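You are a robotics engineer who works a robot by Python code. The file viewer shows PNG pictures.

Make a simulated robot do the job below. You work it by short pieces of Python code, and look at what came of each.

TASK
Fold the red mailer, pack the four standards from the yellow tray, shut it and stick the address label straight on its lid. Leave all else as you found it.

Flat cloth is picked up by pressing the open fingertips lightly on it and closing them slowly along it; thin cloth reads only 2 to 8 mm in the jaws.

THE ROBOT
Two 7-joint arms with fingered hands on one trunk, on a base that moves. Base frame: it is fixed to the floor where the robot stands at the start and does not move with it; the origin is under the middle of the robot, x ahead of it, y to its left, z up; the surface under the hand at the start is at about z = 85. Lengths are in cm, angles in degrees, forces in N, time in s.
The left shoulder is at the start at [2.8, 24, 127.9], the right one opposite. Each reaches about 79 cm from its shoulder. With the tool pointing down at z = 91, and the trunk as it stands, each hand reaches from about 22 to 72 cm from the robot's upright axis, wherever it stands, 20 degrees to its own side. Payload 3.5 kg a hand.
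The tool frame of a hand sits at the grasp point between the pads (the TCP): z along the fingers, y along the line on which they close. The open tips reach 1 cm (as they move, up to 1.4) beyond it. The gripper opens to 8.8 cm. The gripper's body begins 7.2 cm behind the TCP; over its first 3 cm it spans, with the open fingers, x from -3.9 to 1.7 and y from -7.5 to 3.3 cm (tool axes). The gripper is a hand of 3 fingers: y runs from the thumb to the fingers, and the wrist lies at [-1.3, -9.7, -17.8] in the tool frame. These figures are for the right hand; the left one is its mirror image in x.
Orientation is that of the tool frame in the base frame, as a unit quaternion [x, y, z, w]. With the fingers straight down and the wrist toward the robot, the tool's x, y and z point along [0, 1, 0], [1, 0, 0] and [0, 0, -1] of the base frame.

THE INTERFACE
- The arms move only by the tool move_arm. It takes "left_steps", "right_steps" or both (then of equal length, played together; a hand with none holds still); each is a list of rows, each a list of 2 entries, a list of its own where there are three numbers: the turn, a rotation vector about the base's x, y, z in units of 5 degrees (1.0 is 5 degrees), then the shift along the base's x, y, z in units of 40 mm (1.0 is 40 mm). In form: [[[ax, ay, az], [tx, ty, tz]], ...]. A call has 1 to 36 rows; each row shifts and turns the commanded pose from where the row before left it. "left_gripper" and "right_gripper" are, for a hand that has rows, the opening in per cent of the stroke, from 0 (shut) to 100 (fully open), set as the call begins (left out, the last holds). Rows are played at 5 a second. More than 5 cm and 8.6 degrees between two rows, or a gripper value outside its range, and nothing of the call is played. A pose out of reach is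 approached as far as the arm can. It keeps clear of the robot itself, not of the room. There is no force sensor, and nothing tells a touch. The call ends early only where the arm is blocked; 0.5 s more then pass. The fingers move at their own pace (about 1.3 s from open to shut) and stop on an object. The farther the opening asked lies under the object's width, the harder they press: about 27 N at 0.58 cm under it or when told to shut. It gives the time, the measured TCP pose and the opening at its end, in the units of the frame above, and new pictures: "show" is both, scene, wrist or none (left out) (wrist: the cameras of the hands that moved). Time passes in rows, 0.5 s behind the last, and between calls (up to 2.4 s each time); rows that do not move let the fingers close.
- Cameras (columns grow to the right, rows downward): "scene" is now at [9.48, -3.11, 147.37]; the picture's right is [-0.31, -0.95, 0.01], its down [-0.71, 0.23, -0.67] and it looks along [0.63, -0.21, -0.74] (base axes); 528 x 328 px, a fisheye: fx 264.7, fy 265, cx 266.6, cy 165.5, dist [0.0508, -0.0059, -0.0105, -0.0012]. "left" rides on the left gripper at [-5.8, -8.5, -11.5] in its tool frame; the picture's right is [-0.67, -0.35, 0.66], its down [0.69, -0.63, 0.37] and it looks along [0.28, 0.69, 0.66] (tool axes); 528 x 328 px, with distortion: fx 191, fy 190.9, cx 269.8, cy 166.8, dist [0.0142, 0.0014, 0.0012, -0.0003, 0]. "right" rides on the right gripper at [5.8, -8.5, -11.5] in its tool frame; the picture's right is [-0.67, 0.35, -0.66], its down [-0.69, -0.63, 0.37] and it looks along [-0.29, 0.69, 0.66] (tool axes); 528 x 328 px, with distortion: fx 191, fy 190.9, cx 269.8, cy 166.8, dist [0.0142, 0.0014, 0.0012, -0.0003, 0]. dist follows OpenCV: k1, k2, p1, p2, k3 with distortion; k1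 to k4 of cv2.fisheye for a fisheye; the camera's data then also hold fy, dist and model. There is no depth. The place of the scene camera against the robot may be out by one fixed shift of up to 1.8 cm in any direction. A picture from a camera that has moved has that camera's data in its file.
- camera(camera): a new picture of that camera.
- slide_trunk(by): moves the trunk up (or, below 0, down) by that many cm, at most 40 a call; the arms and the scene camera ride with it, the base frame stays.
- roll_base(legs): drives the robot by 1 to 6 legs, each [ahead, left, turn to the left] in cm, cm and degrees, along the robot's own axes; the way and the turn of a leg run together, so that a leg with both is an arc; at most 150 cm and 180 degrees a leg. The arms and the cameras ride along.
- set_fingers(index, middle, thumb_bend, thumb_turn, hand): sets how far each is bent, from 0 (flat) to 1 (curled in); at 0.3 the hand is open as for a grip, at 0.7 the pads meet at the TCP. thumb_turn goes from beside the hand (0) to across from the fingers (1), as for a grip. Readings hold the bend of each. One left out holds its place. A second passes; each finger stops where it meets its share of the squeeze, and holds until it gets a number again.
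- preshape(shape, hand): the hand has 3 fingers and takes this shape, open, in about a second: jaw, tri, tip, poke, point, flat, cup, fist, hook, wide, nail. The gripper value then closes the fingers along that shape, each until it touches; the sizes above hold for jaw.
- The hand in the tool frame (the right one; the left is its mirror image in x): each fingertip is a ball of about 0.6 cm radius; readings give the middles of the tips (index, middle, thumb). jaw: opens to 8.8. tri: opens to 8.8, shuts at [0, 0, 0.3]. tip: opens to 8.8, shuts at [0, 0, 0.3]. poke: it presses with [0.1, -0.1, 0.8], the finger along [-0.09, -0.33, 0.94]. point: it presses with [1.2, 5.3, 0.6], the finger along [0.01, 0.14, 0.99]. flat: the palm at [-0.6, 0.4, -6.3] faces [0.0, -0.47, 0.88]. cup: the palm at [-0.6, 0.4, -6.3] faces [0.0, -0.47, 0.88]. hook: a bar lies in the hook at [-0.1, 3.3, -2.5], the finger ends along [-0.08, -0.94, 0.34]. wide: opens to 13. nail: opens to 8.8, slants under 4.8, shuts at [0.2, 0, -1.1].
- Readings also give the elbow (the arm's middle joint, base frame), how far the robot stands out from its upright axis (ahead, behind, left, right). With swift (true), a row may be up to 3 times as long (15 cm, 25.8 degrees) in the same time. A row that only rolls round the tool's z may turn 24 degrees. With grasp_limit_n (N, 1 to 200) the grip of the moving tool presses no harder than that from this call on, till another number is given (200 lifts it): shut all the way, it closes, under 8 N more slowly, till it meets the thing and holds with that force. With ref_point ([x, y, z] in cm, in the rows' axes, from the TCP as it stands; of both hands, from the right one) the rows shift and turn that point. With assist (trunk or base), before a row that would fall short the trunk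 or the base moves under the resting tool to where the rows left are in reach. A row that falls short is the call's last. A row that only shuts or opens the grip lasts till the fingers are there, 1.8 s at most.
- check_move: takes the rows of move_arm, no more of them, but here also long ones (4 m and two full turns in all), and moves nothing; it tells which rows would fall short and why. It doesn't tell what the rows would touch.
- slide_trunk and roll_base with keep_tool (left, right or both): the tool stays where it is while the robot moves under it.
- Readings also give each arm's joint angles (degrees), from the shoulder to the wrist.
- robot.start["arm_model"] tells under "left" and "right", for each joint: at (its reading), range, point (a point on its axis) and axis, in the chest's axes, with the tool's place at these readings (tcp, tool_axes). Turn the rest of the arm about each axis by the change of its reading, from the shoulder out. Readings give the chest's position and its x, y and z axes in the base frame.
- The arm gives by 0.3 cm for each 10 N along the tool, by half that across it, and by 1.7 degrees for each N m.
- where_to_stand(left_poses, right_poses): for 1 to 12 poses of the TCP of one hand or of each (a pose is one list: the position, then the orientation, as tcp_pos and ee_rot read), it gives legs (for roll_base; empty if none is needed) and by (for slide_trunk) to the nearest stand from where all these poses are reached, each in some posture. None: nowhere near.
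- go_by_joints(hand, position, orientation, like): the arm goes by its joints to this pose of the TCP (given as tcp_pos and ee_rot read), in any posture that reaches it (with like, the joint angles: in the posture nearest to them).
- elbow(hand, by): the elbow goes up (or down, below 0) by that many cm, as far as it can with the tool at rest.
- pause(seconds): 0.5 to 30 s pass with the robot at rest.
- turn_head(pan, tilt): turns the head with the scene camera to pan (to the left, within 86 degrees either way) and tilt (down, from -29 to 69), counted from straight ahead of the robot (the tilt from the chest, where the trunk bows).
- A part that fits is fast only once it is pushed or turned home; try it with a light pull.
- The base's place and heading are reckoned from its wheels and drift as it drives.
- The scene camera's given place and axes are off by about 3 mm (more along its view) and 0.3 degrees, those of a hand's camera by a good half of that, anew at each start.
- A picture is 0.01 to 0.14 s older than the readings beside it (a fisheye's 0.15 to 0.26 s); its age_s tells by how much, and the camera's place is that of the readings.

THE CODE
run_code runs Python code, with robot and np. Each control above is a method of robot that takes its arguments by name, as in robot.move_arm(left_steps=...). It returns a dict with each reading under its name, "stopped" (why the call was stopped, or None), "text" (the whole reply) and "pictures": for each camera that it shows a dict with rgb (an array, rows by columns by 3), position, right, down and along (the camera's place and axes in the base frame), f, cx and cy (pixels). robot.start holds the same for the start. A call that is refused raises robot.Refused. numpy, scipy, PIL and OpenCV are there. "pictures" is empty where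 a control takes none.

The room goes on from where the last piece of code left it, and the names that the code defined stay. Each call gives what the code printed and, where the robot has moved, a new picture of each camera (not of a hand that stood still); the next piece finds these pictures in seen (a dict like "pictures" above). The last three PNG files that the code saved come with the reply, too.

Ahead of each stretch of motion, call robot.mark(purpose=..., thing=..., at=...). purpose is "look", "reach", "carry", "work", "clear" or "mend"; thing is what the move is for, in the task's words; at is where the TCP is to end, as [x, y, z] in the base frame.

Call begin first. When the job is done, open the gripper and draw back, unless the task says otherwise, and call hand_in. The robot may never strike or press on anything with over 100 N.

Request:
begin()

```text
The code runs in /workdir/runs/start0.
t: 0.0
left_tcp_pos: [40.13, 5.22, 106.63]
left_ee_rot: [0.707, 0.707, 0.001, -0.001]
left_finger_gap: 8.79
left_shape: jaw
left_bend: [0.3, 0.3, 0.3, 0.97]
left_fingertips: [[-0.52, 4.94, 0.21], [0.89, 4.98, 0.37], [0.06, -5.04, 0.09]]
left_joint angles: [27.2, -7.0, -23.9, 124.3, 51.5, -156.7, 90.1]
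left_elbow: [16.81, 17.76, 101.62]
right_tcp_pos: [40.76, -38.48, 104.48]
right_ee_rot: [0.707, 0.707, -0.001, -0.001]
right_finger_gap: 8.73
right_shape: jaw
right_bend: [0.3, 0.3, 0.3, 0.97]
right_fingertips: [[0.54, 4.95, 0.17], [-0.84, 4.96, 0.28], [0.01, -4.87, 0.09]]
right_joint angles: [3.7, 63.6, 3.4, 122.6, 78.3, -90.4, 56.1]
right_elbow: [5.84, -50.83, 114.53]
trunk travel left (down, up): [-35.2, 10.2]
robot x, y, heading: [0.12, 0.08, -0.3]
stands out: [47.2, 23.0, 30.5, 58.8]
chest position: [-1.89, -0.17, 127.76]
chest axes: [[0.9995, 0.0, -0.0306], [0.0, 1.0, 0.0016], [0.0306, -0.0016, 0.9995]]
head pan, tilt: [-18.1, 46.3]
at 0 s; pictures: scene, right, left
```

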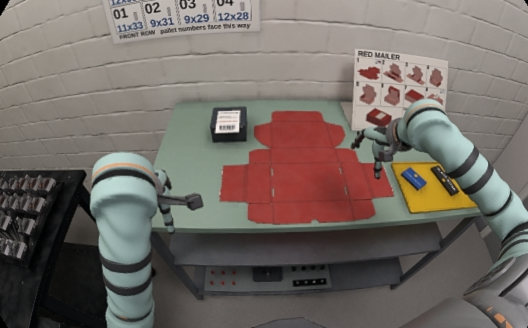

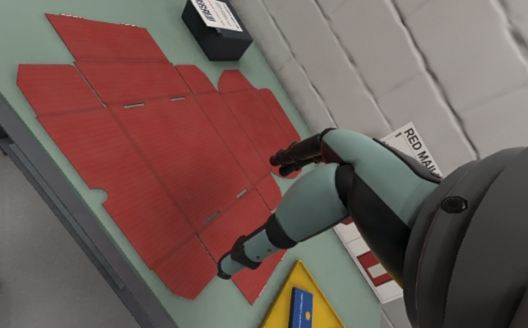

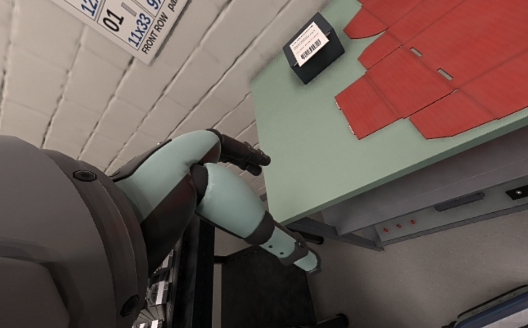

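```python
import numpy as np, cv2, os
from PIL import Image
print(os.getcwd())
print(robot.start.keys())
for k,v in robot.start.items():
    if k not in ('pictures','text'): print(k, v)
P=robot.start['pictures']
for k,p in P.items():
    print(k,{a:(b if a!='rgb' else b.shape) for a,b in p.items()})
def save(img,name,s=3,box=None):
    if box is not None:
        x0,y0,x1,y1=box; img=img[y0:y1,x0:x1]
    im=cv2.resize(np.ascontiguousarray(img),None,fx=s,fy=s,interpolation=cv2.INTER_CUBIC)
    Image.fromarray(im).save(name)
save(P['scene']['rgb'],'a.png',3)
save(P['scene']['rgb'],'b.png',8,(340,40,460,140))
save(P['right']['rgb'],'c.png',3)
```

```text
/workdir/runs/start0
dict_keys(['stopped', 'text', 't', 'left_tcp_pos', 'left_ee_rot', 'left_finger_gap', 'left_shape', 'left_bend', 'left_fingertips', 'left_joint angles', 'left_elbow', 'right_tcp_pos', 'right_ee_rot', 'right_finger_gap', 'right_shape', 'right_bend', 'right_fingertips', 'right_joint angles', 'right_elbow', 'trunk travel left (down, up)', 'robot x, y, heading', 'stands out', 'chest position', 'chest axes', 'head pan, tilt', 'pictures', 'arm_model'])
stopped None
t 0.0
left_tcp_pos [40.13, 5.22, 106.63]
left_ee_rot [0.707, 0.707, 0.001, -0.001]
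left_finger_gap 8.79
left_shape jaw
left_bend [0.3, 0.3, 0.3, 0.97]
left_fingertips [[-0.52, 4.94, 0.21], [0.89, 4.98, 0.37], [0.06, -5.04, 0.09]]
left_joint angles [27.2, -7.0, -23.9, 124.3, 51.5, -156.7, 90.1]
left_elbow [16.81, 17.76, 101.62]
right_tcp_pos [40.76, -38.48, 104.48]
right_ee_rot [0.707, 0.707, -0.001, -0.001]
right_finger_gap 8.73
right_shape jaw
right_bend [0.3, 0.3, 0.3, 0.97]
right_fingertips [[0.54, 4.95, 0.17], [-0.84, 4.96, 0.28], [0.01, -4.87, 0.09]]
right_joint angles [3.7, 63.6, 3.4, 122.6, 78.3, -90.4, 56.1]
right_elbow [5.84, -50.83, 114.53]
trunk travel left (down, up) [-35.2, 10.2]
robot x, y, heading [0.12, 0.08, -0.3]
stands out [47.2, 23.0, 30.5, 58.8]
chest position [-1.89, -0.17, 127.76]
chest axes [[0.9995, 0.0, -0.0306], [0.0, 1.0, 0.0016], [0.0306, -0.0016, 0.9995]]
head pan, tilt [-18.1, 46.3]
arm_model {'left': {'at': [27.24, -7.0, -23.85, 124.3, 51.47, -156.71, 90.12], 'range': [[-66.0, 170.0], [-23.0, 147.0], [-147.0, 147.0], [2.0, 144.0], [-164.0, 164.0], [-164.0, 164.0], [-172.0, 172.0]], 'point': [[3.82, 17.5, 0.09], [4.74, 24.17, 0.29], [8.52, 22.79, -7.8], [19.47, 18.06, -25.41], [25.08, 13.72, -18.95], [32.32, 7.06, -2.19], [35.77, 7.06, -6.48]], 'axis': [[0.0004, -0.9558, -0.294], [0.8885, -0.1346, 0.4387], [-0.4188, 0.1531, 0.8951], [-0.531, -0.8409, -0.1046], [-0.3726, 0.3425, -0.8625], [-0.9883, 0.0015, -0.1524], [-0.6263, 0.0014, 0.7796]], 'slides': [False, False, False, False, False, False, False], 'tcp': [42.56, 5.76, -19.66], 'tool_axes': [[-0.0001, 1.0, -0.0018], [0.9995, 0.0001, 0.031], [0.031, -0.0018, -0.9995]]}, 'right': {'at': [3.68, 63.58, 3.43, 122.62, 78.35, -90.36, 56.13], 'range': [[-66.0, 170.0], [-23.0, 147.0], [-147.0, 147.0], [2.0, 144.0], [-164.0, 164.0], [-164.0, 164.0], [-172.0, 172.0]], 'point': [[3.82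, -17.1, 0.14], [3.95, -23.84, 0.16], [4.35, -31.93, -3.84], [8.17, -50.84, -12.82], [17.25, -48.67, -10.64], [33.05, -39.41, -4.11], [36.49, -39.41, -8.4]], 'axis': [[-0.0004, -0.9549, 0.297], [-0.9979, -0.019, -0.0626], [0.0448, -0.8958, -0.4422], [-0.1073, -0.4444, 0.8894], [0.8124, 0.4765, 0.3361], [0.8737, -0.4827, 0.0608], [0.6259, -0.0016, -0.7799]], 'slides': [False, False, False, False, False, False, False], 'tcp': [43.27, -38.17, -21.59], 'tool_axes': [[0.0003, 1.0, -0.0019], [0.9995, -0.0003, 0.0305], [0.0305, -0.0019, -0.9995]]}}
scene {'position': array([  9.48,  -3.11, 147.37]), 'right': array([-0.3108, -0.9504,  0.0081]), 'down': array([-0.7075,  0.2257, -0.6697]), 'along': array([ 0.6347, -0.2139, -0.7426]), 'f': 264.7, 'cx': 266.6, 'cy': 165.5, 'fy': 265.0, 'dist': array([ 0.0508, -0.0059, -0.0105, -0.0012]), 'model': 'fisheye', 'age_s': 0.232, 'rgb': (328, 528, 3)}
right {'position': array([ 32.35, -32.63, 116.16]), 'right': array([ 0.3487, -0.6711,  0.6543]), 'down': array([-0.6313, -0.6841, -0.3652]), 'along': array([ 0.6927, -0.2857, -0.6622]), 'f': 191.0, 'cx': 269.8, 'cy': 166.8, 'fy': 190.9, 'dist': array([ 0.0142,  0.0014,  0.0012, -0.0003,  0.    ]), 'model': 'radial', 'age_s': 0.026, 'rgb': (328, 528, 3)}
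left {'position': array([ 31.63,  -0.31, 118.1 ]), 'right': array([-0.3495, -0.6699, -0.6551]), 'down': array([-0.6303,  0.6853, -0.3646]), 'along': array([ 0.6932,  0.2856, -0.6618]), 'f': 191.0, 'cx': 269.8, 'cy': 166.8, 'fy': 190.9, 'dist': array([ 0.0142,  0.0014,  0.0012, -0.0003,  0.    ]), 'model': 'radial', 'age_s': 0.027, 'rgb': (328, 528, 3)}
at 0 s; pictures: a.png, b.png, c.png
```

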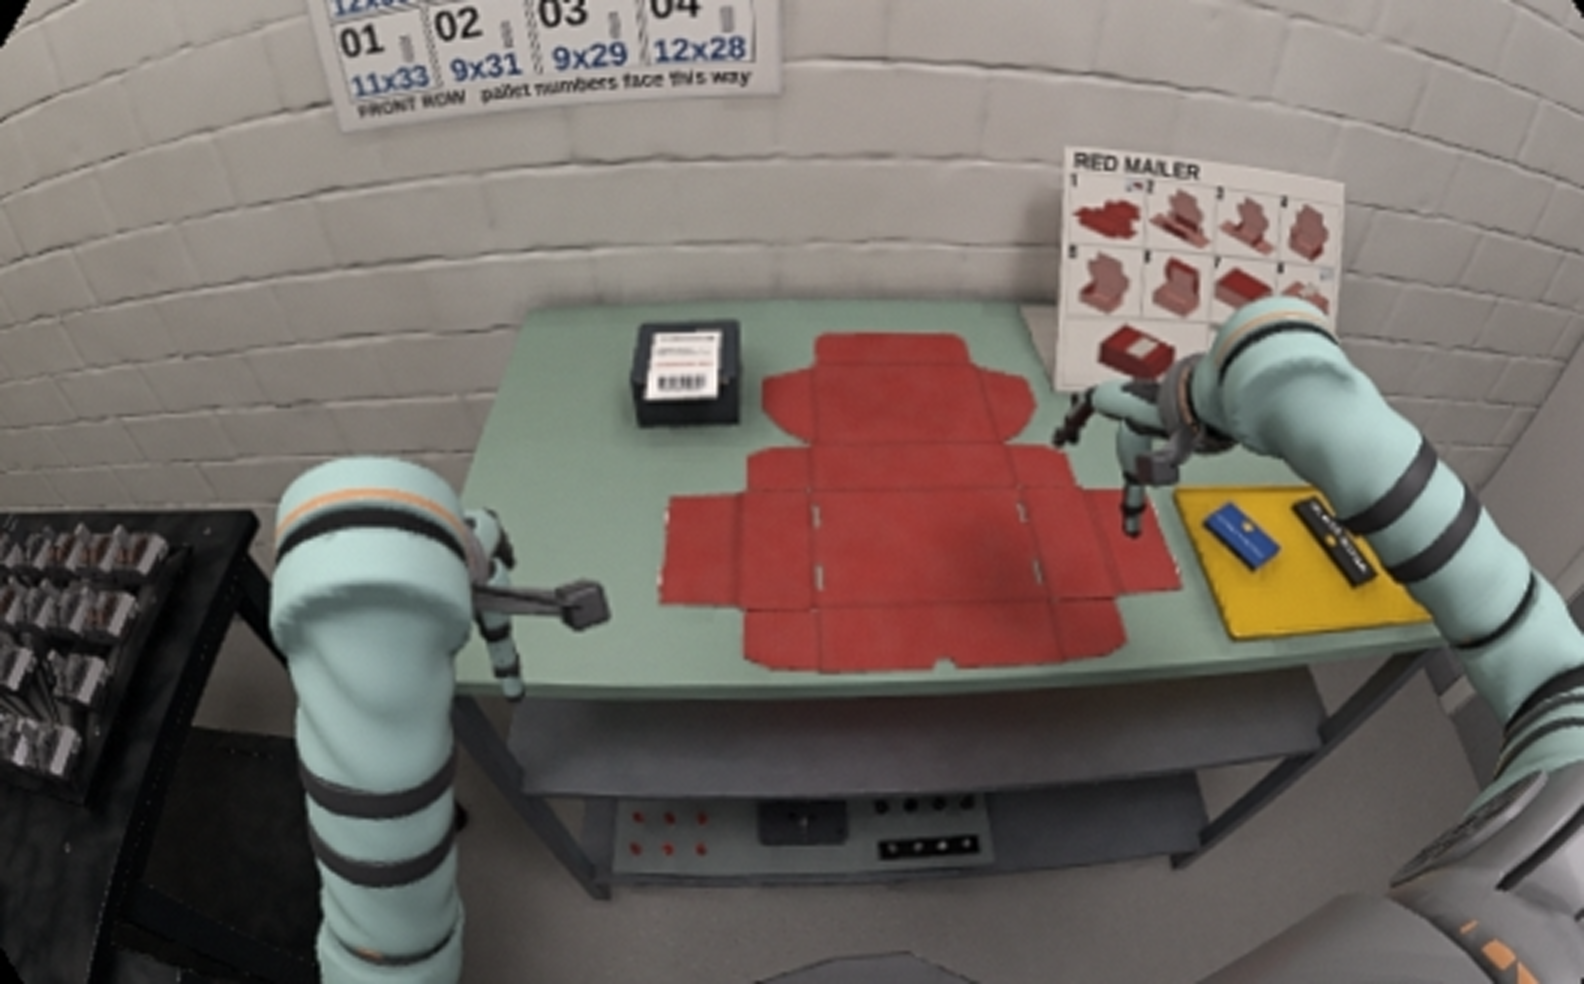

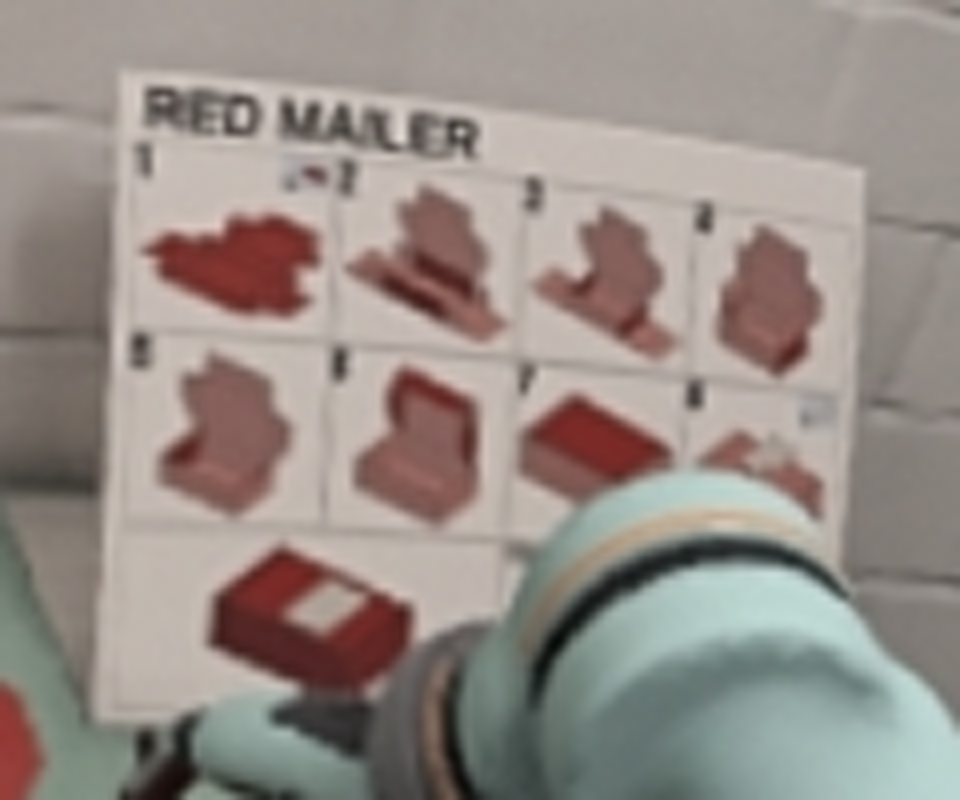

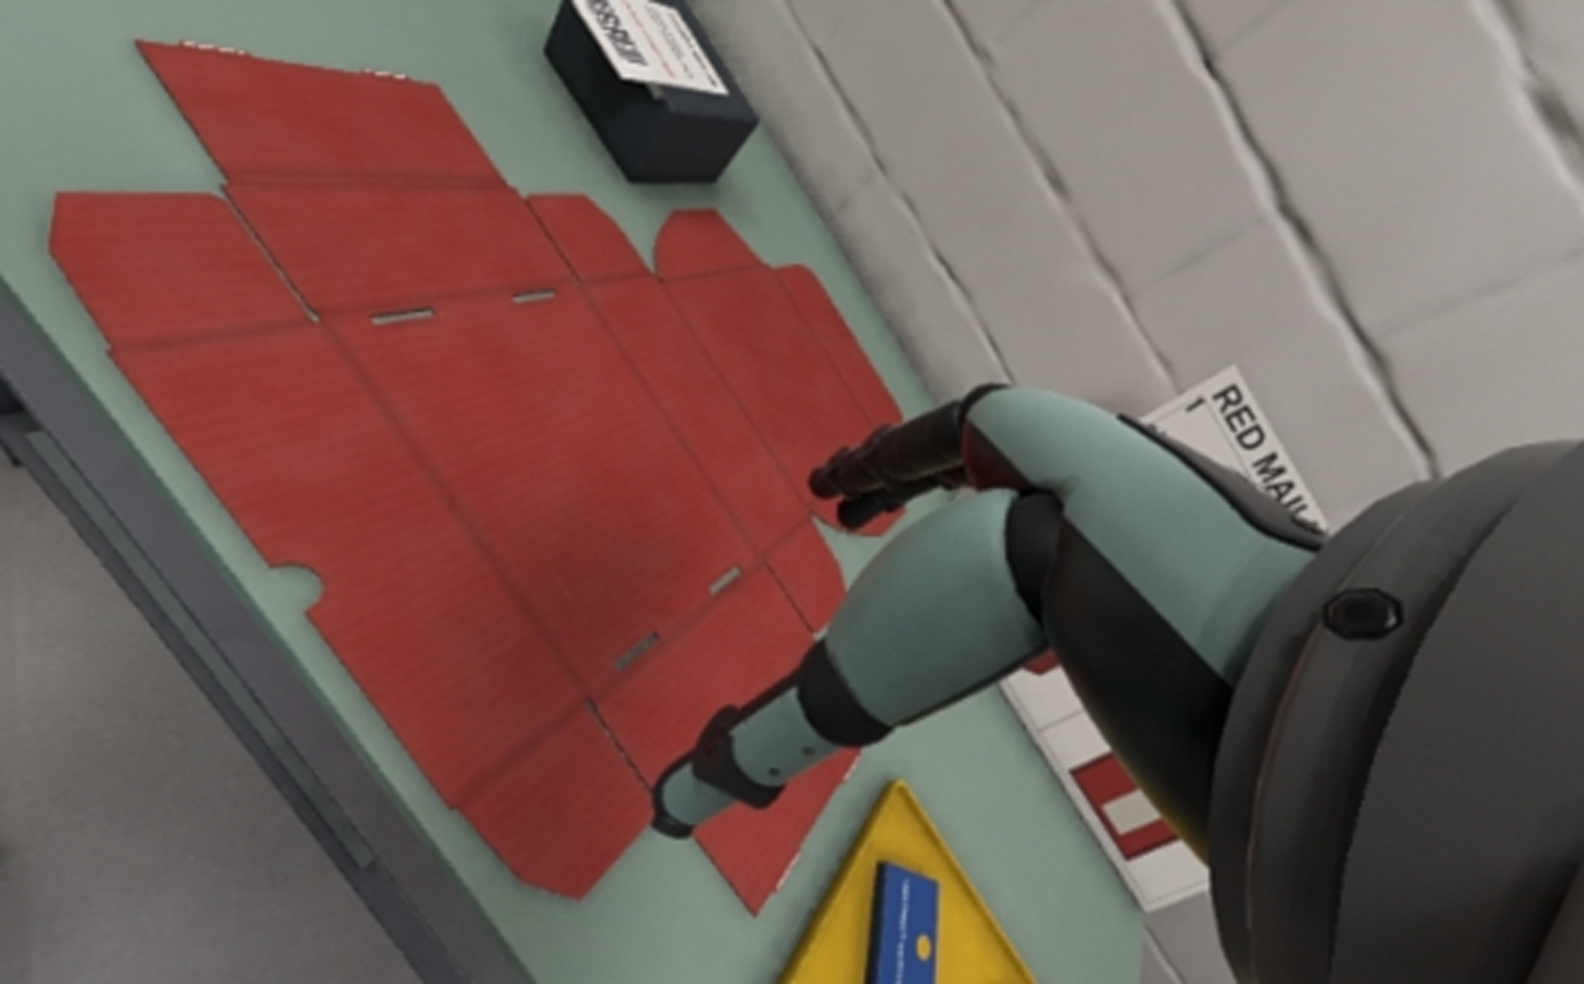

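```python
def proj(p,X):
    X=np.asarray(X,float); sh=X.shape[:-1]; X=X.reshape(-1,3)-p['position']
    x=X@p['right']; y=X@p['down']; z=X@p['along']
    d=p['dist']
    if p['model']=='fisheye':
        r=np.hypot(x,y)+1e-12; th=np.arctan2(r,z)
        td=th*(1+d[0]*th**2+d[1]*th**4+d[2]*th**6+d[3]*th**8)
        u=p['f']*td*x/r+p['cx']; v=p['fy']*td*y/r+p['cy']
        bad=th>1.35
    else:
        zz=np.maximum(z,1e-3); a=x/zz; b=y/zz; r2=a*a+b*b
        k=1+d[0]*r2+d[1]*r2**2+d[4]*r2**3
        u=p['f']*(a*k+2*d[2]*a*b+d[3]*(r2+2*a*a))+p['cx']
        v=p['fy']*(b*k+d[2]*(r2+2*b*b)+2*d[3]*a*b)+p['cy']
        bad=(z<=0.1)|(r2>6)
    u=np.where(bad,-1e4,u); v=np.where(bad,-1e4,v)
    return np.stack([u,v],-1).reshape(sh+(2,))
def ray(p,uv):
    uv=np.asarray(uv,float).reshape(1,1,2)
    K=np.array([[p['f'],0,p['cx']],[0,p['fy'],p['cy']],[0,0,1]])
    if p['model']=='fisheye': a=cv2.fisheye.undistortPoints(uv,K,np.array(p['dist']))[0,0]
    else: a=cv2.undistortPoints(uv,K,np.array(p['dist']))[0,0]
    d=a[0]*p['right']+a[1]*p['down']+p['along']
    return d/np.linalg.norm(d)
def onz(p,uv,z):
    d=ray(p,uv); return p['position']+d*(z-p['position'][2])/d[2]
def onplane(p,uv,p0,n):
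    d=ray(p,uv); n=np.array(n,float); return p['position']+d*((np.array(p0)-p['position'])@n)/(d@n)
def tri(obs):
    A=np.zeros((3,3)); b=np.zeros(3); R=[]
    for p,uv in obs:
        d=ray(p,uv); M=np.eye(3)-np.outer(d,d); A+=M; b+=M@p['position']; R.append((M,p['position']))
    X=np.linalg.solve(A,b)
    return X,[round(float(np.linalg.norm(M@(X-c))),2) for M,c in R]
def ortho(p,z,xr,yr,s=14,name=None,grid=5):
    xs=np.arange(xr[1],xr[0],-1/s); ys=np.arange(yr[1],yr[0],-1/s)
    Y,X=np.meshgrid(ys,xs); uv=proj(p,np.stack([X,Y,np.full_like(X,z)],-1)).astype(np.float32)
    im=cv2.remap(np.ascontiguousarray(p['rgb']),uv[...,0],uv[...,1],cv2.INTER_CUBIC)
    if grid:
        ov=im.copy()
        for x in range(int(np.ceil(xr[0]/grid))*grid,int(xr[1])+1,grid):
            r=int(round((xr[1]-x)*s)); cv2.line(ov,(0,r),(im.shape[1],r),(255,255,255),1); cv2.putText(im,str(x),(2,r-2),0,0.4,(255,255,0),1);cv2.putText(ov,str(x),(2,r-2),0,0.4,(255,255,0),1)
        for y in range(int(np.ceil(yr[0]/grid))*grid,int(yr[1])+1,grid):
            c=int(round((yr[1]-y)*s)); cv2.line(ov,(c,0),(c,im.shape[0]),(255,255,255),1); cv2.putText(im,str(y),(c+2,12),0,0.4,(255,255,0),1);cv2.putText(ov,str(y),(c+2,12),0,0.4,(255,255,0),1)
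        im=cv2.addWeighted(im,0.75,ov,0.25,0)
    if name: Image.fromarray(im).save(name)
    return im
P0=P
ortho(P['scene'],85,(25,105),(-90,20),13,'a.png')
ortho(P['right'],85,(25,105),(-90,20),13,'b.png')
ortho(P['left'],85,(25,105),(-90,20),13,'c.png')
```

```text
at 0 s; pictures: a.png, b.png, c.png
```

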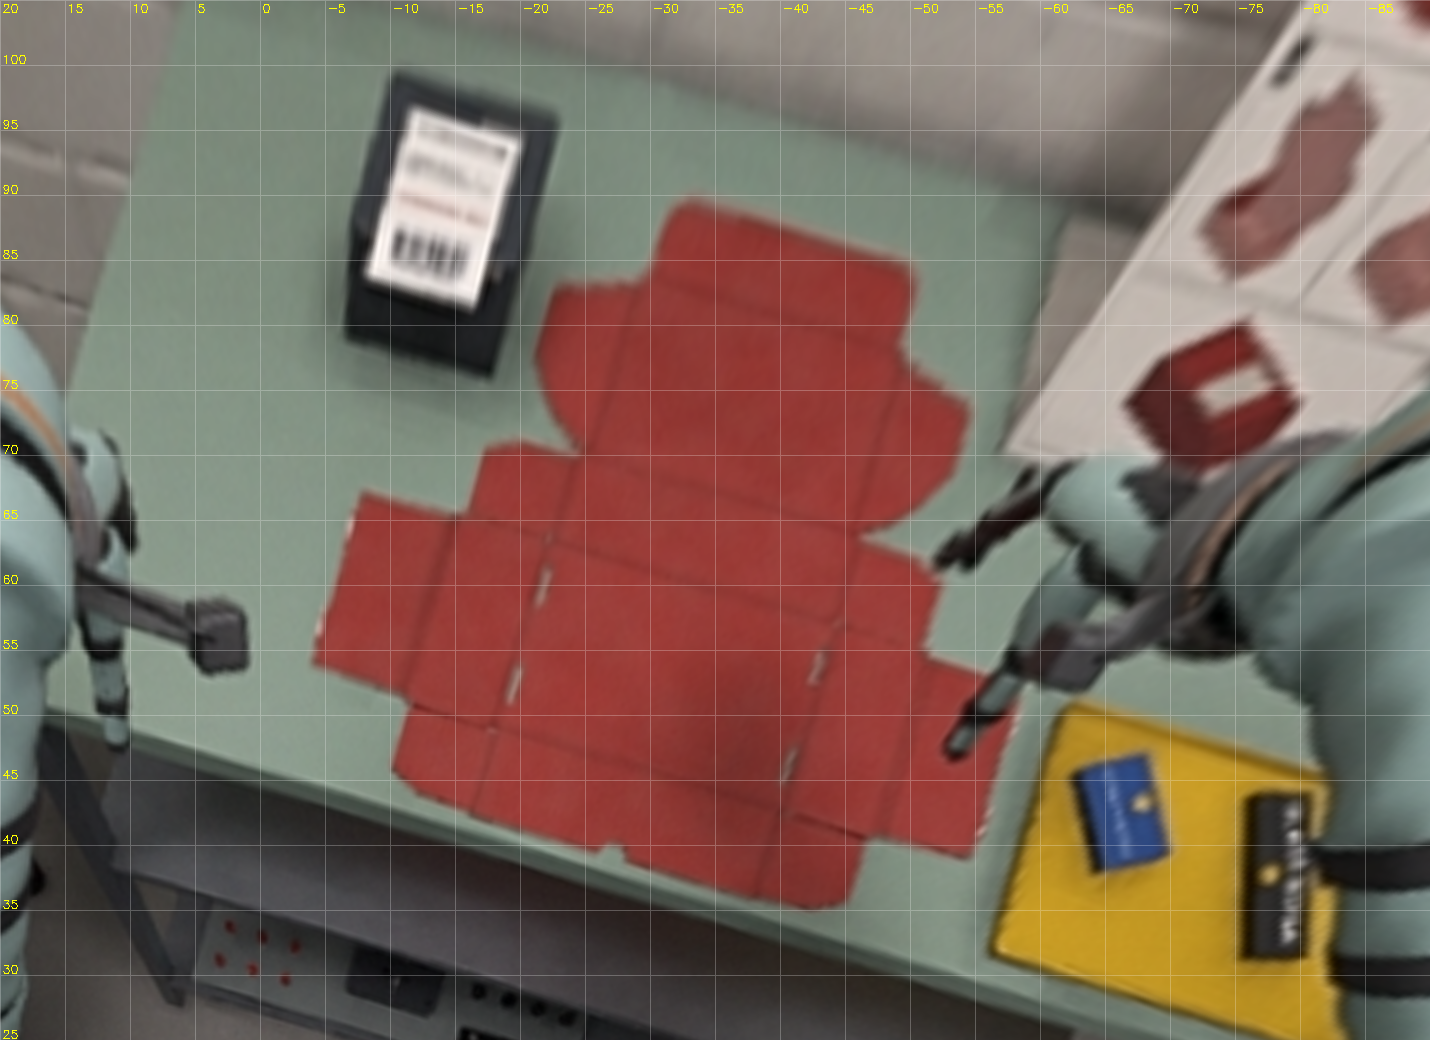

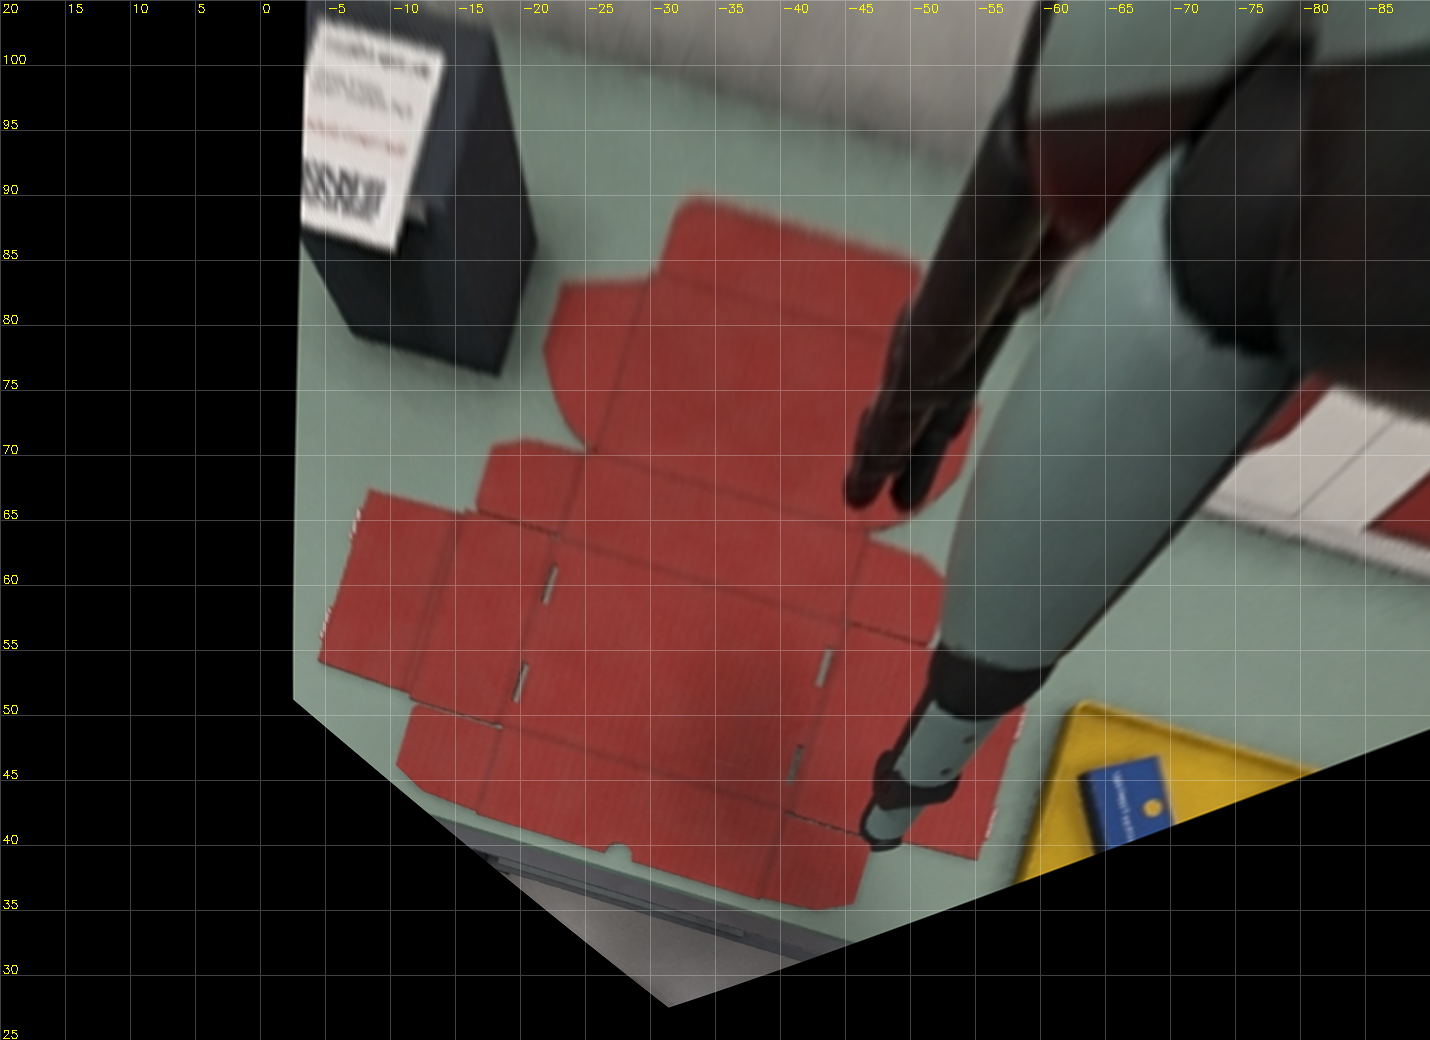

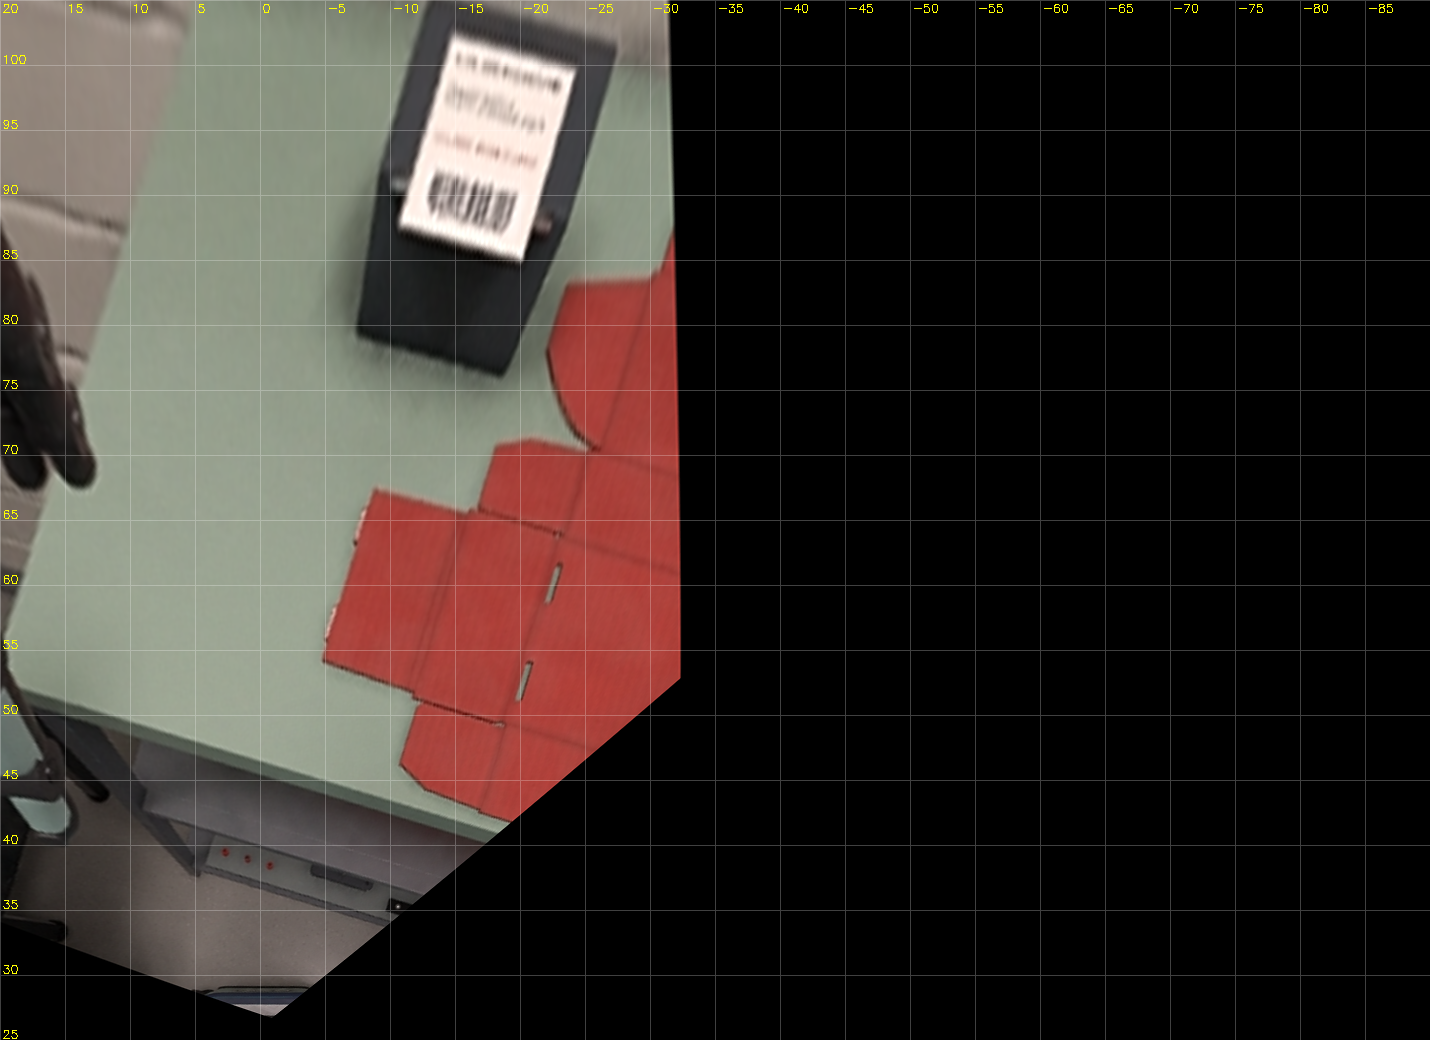

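```python
class Fr:
    def __init__(s,x,y,a,z=85.0):
        s.o=np.array([x,y,z],float); s.a=a; c,n=np.cos(np.radians(a)),np.sin(np.radians(a))
        s.R=np.array([[c,-n,0],[n,c,0],[0,0,1]])
    def w(s,p): return np.asarray(p,float)@s.R.T+s.o
    def l(s,P): return (np.asarray(P,float)-s.o)@s.R
def orthoF(p,F,z,xr,yr,s=20,name=None,grid=5,raw=False):
    xs=np.arange(xr[1],xr[0],-1/s); ys=np.arange(yr[1],yr[0],-1/s)
    Y,X=np.meshgrid(ys,xs); uv=proj(p,F.w(np.stack([X,Y,np.full_like(X,z)],-1))).astype(np.float32)
    im=cv2.remap(np.ascontiguousarray(p['rgb']),uv[...,0],uv[...,1],cv2.INTER_CUBIC)
    if grid:
        ov=im.copy()
        for x in range(int(np.ceil(xr[0]/grid))*grid,int(xr[1])+1,grid):
            r=int(round((xr[1]-x)*s)); cv2.line(ov,(0,r),(im.shape[1],r),(255,255,255),1)
            for q in (im,ov): cv2.putText(q,str(x),(2,r-2),0,0.4,(255,255,0),1)
        for y in range(int(np.ceil(yr[0]/grid))*grid,int(yr[1])+1,grid):
            c=int(round((yr[1]-y)*s)); cv2.line(ov,(c,0),(c,im.shape[0]),(255,255,255),1)
            for q in (im,ov): cv2.putText(q,str(y),(c+2,12),0,0.4,(255,255,0),1)
        im=cv2.addWeighted(im,0.8,ov,0.2,0)
    if name: Image.fromarray(im).save(name)
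    return im
B=Fr(53.2,-31.75,-16.6)
orthoF(P['right'],B,0.0,(-18,40),(-30,30),22,'a.png')
orthoF(P['left'],B,0.0,(-18,40),(-30,30),22,'b.png')
orthoF(P['scene'],B,0.0,(-18,40),(-30,30),22,'c.png')
# height by correlation
def gray(im): 
    im=im.astype(np.float32); return (im[...,0]-im[...,1])/(im.sum(-1)+1)
for a,b in (('right','left'),('right','scene'),('left','scene')):
  for z in (-0.5,0,0.3,0.6,1.0):
    A=gray(orthoF(P[a],B,z,(-15,30),(8,29),10,grid=0)); C=gray(orthoF(P[b],B,z,(-15,30),(8,29),10,grid=0))
    w=cv2.createHanningWindow(A.shape[::-1],cv2.CV_32F)
    print(a,b,z,np.round(np.array(cv2.phaseCorrelate(A,C,w)[0])/10,2))
```

```text
right left -0.5 [ 0.62 -0.21]
right left 0 [ 0.19 -0.09]
right left 0.3 [-0.11  0.  ]
right left 0.6 [-0.41  0.09]
right left 1.0 [-0.8   0.19]
right scene -0.5 [0.  0.4]
right scene 0 [-0.38  0.39]
right scene 0.3 [-0.59  0.23]
right scene 0.6 [-0.81  0.56]
right scene 1.0 [-1.09  0.33]
left scene -0.5 [-0.7   0.52]
left scene 0 [-0.58  0.51]
left scene 0.3 [-0.56  0.49]
left scene 0.6 [-0.42  0.48]
left scene 1.0 [-0.39  0.47]
at 0 s; pictures: a.png, b.png, c.png
```

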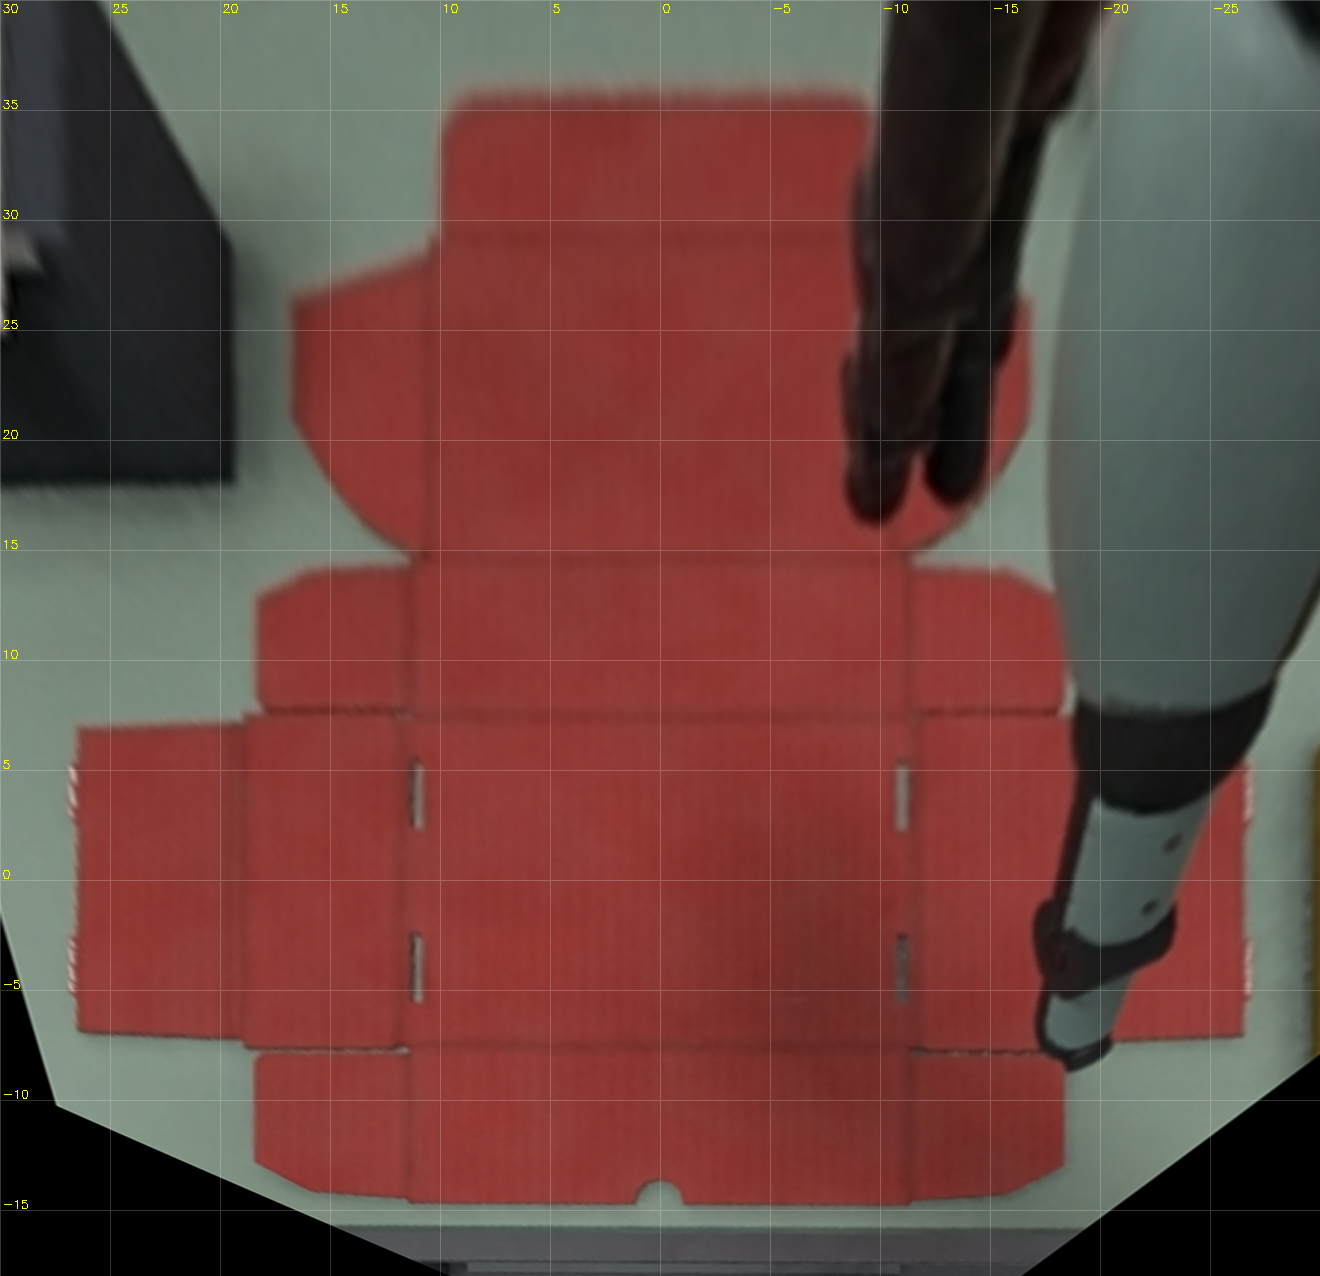

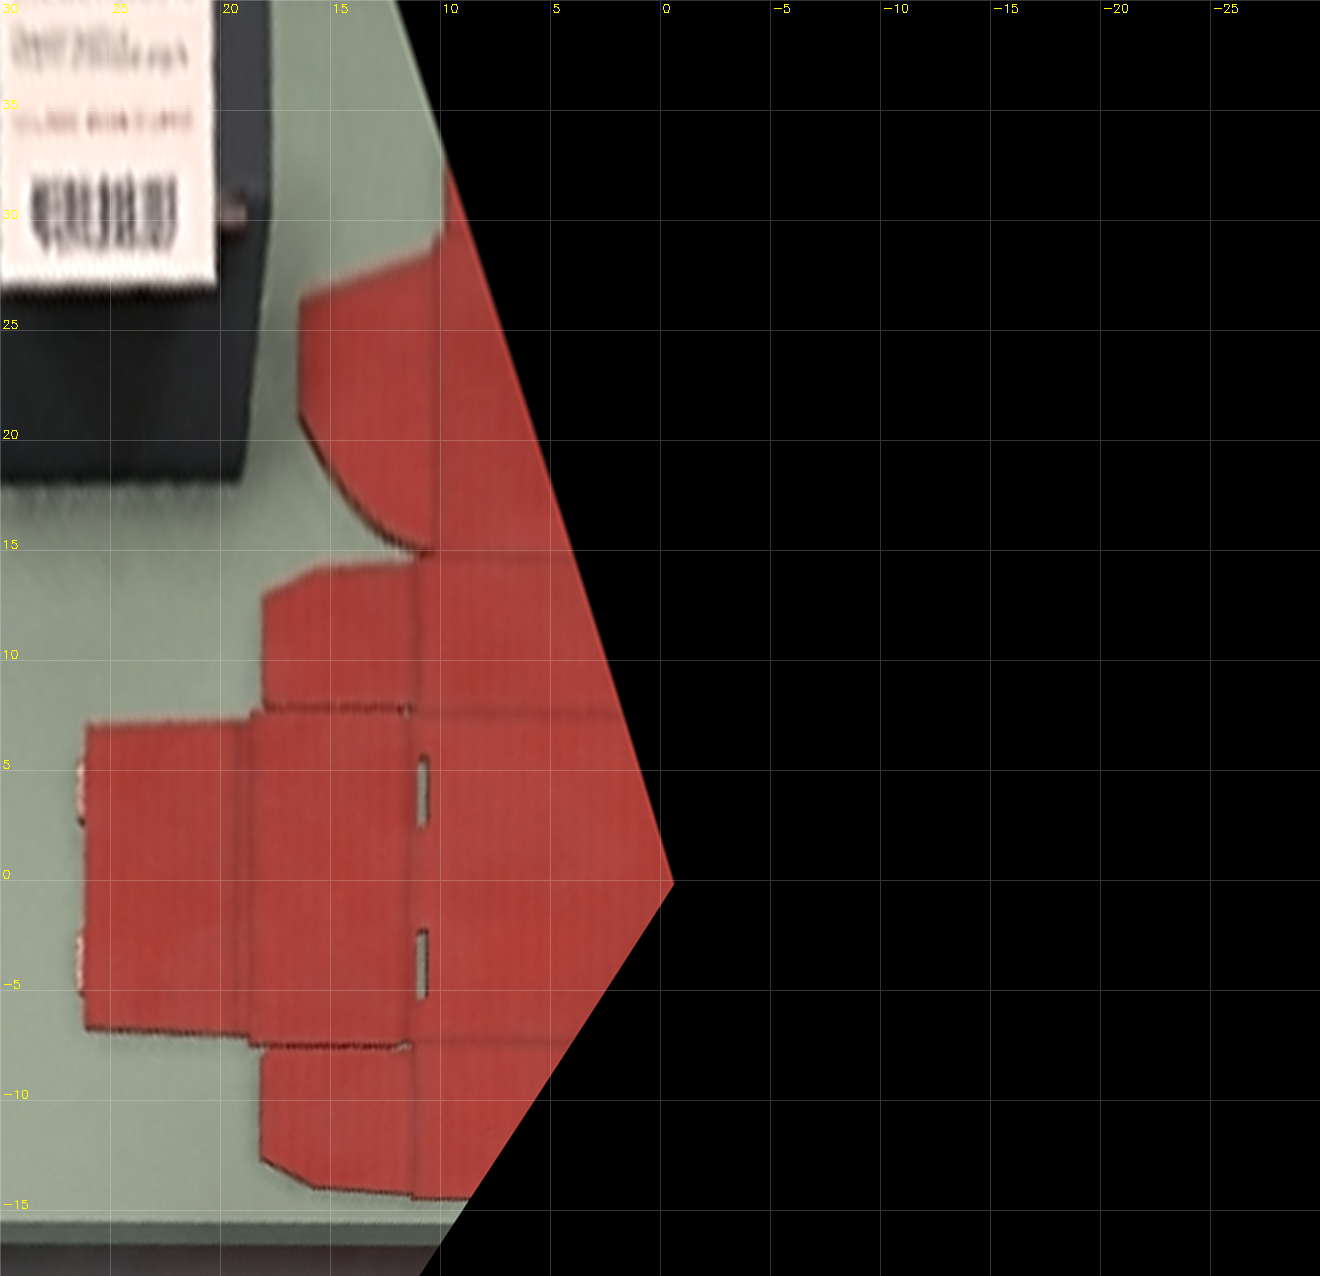

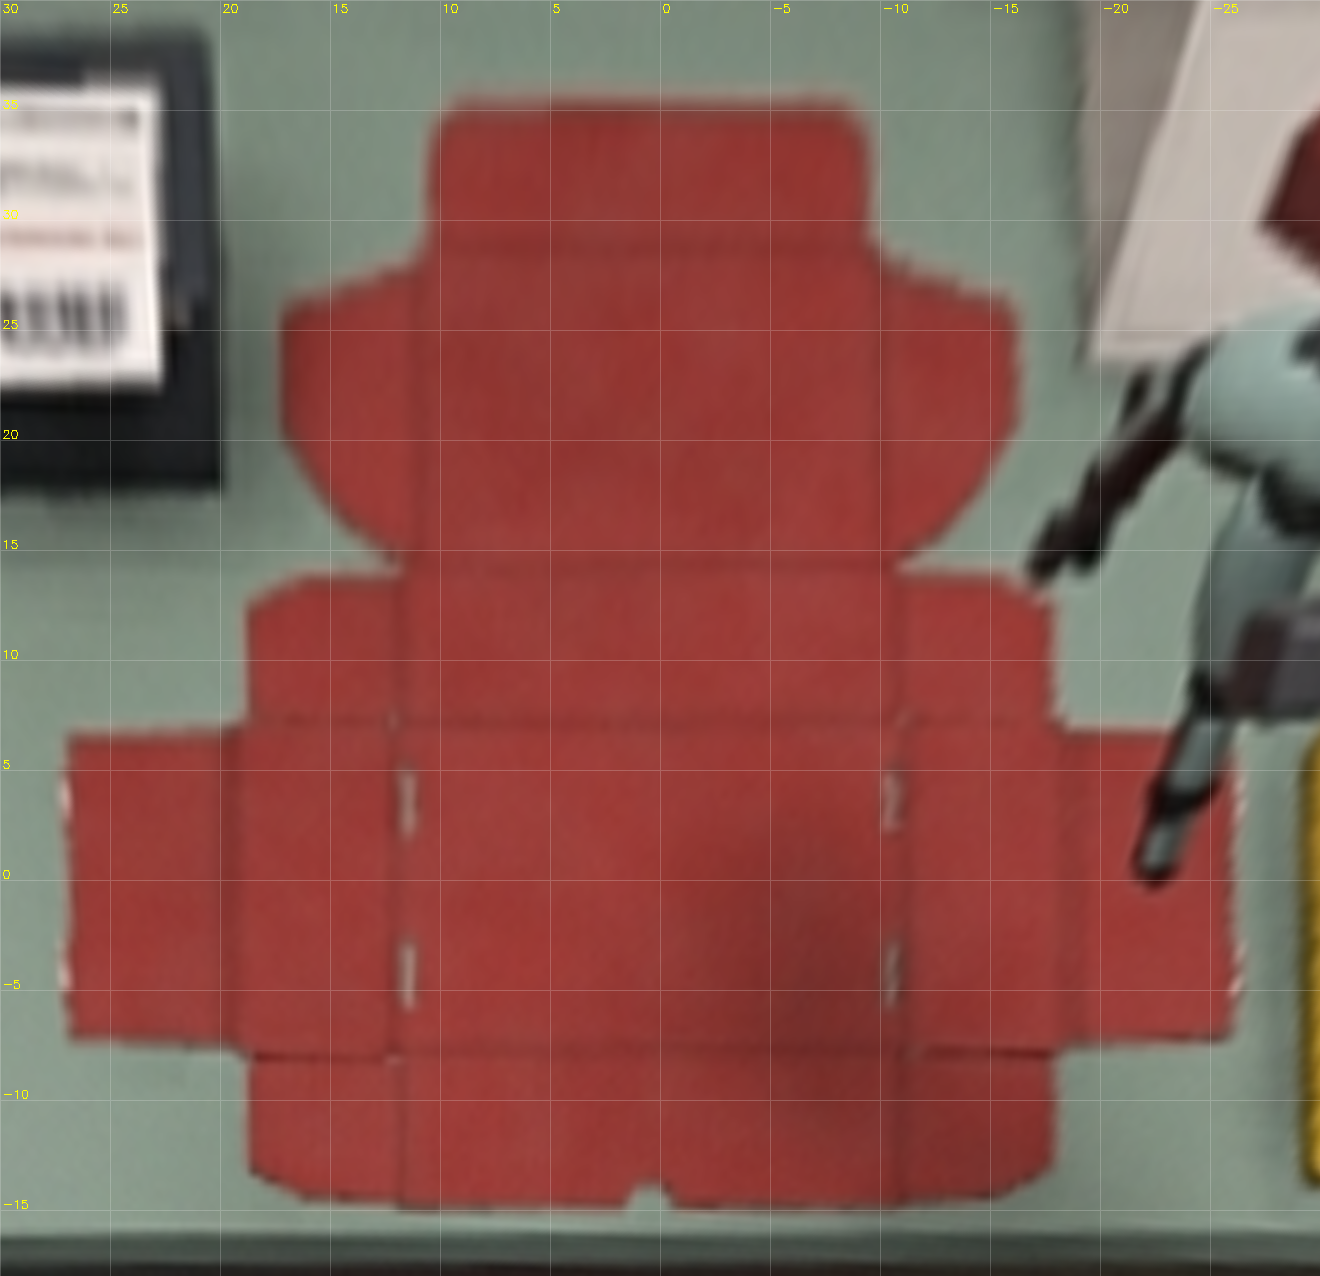

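```python
orthoF(P['scene'],B,0.0,(-50,60),(-110,60),8,'a.png',grid=10)
orthoF(P['scene'],B,-85.0,(-90,60),(-150,100),5,'b.png',grid=10)
a=cv2.resize(P['right']['rgb'][120:190,255:345],None,fx=8,fy=8,interpolation=cv2.INTER_CUBIC)
b=cv2.resize(P['right']['rgb'][220:290,195:285],None,fx=8,fy=8,interpolation=cv2.INTER_CUBIC)
Image.fromarray(np.hstack([a,b])).save('c.png')
print(B.l([0,0,85]))
for z in (10,20,30,40): print(z,onz(P['scene'],(300,318),z),onz(P['left'],(470,305),z))
print([m for m in dir(robot) if not m.startswith('_')])
print(robot.start['text'])
```

```text
[-60.05336663  15.22812059   0.        ]
10 [ 25.73753838 -26.92530088  10.        ] [24.31663854  5.36033922 10.        ]
20 [ 24.55405302 -25.1916399   20.        ] [24.99317522  4.8357935  20.        ]
30 [ 23.37056766 -23.45797892  30.        ] [25.66971189  4.31124778 30.        ]
40 [ 22.1870823  -21.72431794  40.        ] [26.34624857  3.78670207 40.        ]
['Refused', 'start']
t: 0.0
left_tcp_pos: [40.13, 5.22, 106.63]
left_ee_rot: [0.707, 0.707, 0.001, -0.001]
left_finger_gap: 8.79
left_shape: jaw
left_bend: [0.3, 0.3, 0.3, 0.97]
left_fingertips: [[-0.52, 4.94, 0.21], [0.89, 4.98, 0.37], [0.06, -5.04, 0.09]]
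left_joint angles: [27.2, -7.0, -23.9, 124.3, 51.5, -156.7, 90.1]
left_elbow: [16.81, 17.76, 101.62]
right_tcp_pos: [40.76, -38.48, 104.48]
right_ee_rot: [0.707, 0.707, -0.001, -0.001]
right_finger_gap: 8.73
right_shape: jaw
right_bend: [0.3, 0.3, 0.3, 0.97]
right_fingertips: [[0.54, 4.95, 0.17], [-0.84, 4.96, 0.28], [0.01, -4.87, 0.09]]
right_joint angles: [3.7, 63.6, 3.4, 122.6, 78.3, -90.4, 56.1]
right_elbow: [5.84, -50.83, 114.53]
trunk travel left (down, up): [-35.2, 10.2]
robot x, y, heading: [0.12, 0.08, -0.3]
stands out: [47.2, 23.0, 30.5, 58.8]
chest position: [-1.89, -0.17, 127.76]
chest axes: [[0.9995, 0.0, -0.0306], [0.0, 1.0, 0.0016], [0.0306, -0.0016, 0.9995]]
head pan, tilt: [-18.1, 46.3]
at 0 s; pictures: a.png, b.png, c.png
```

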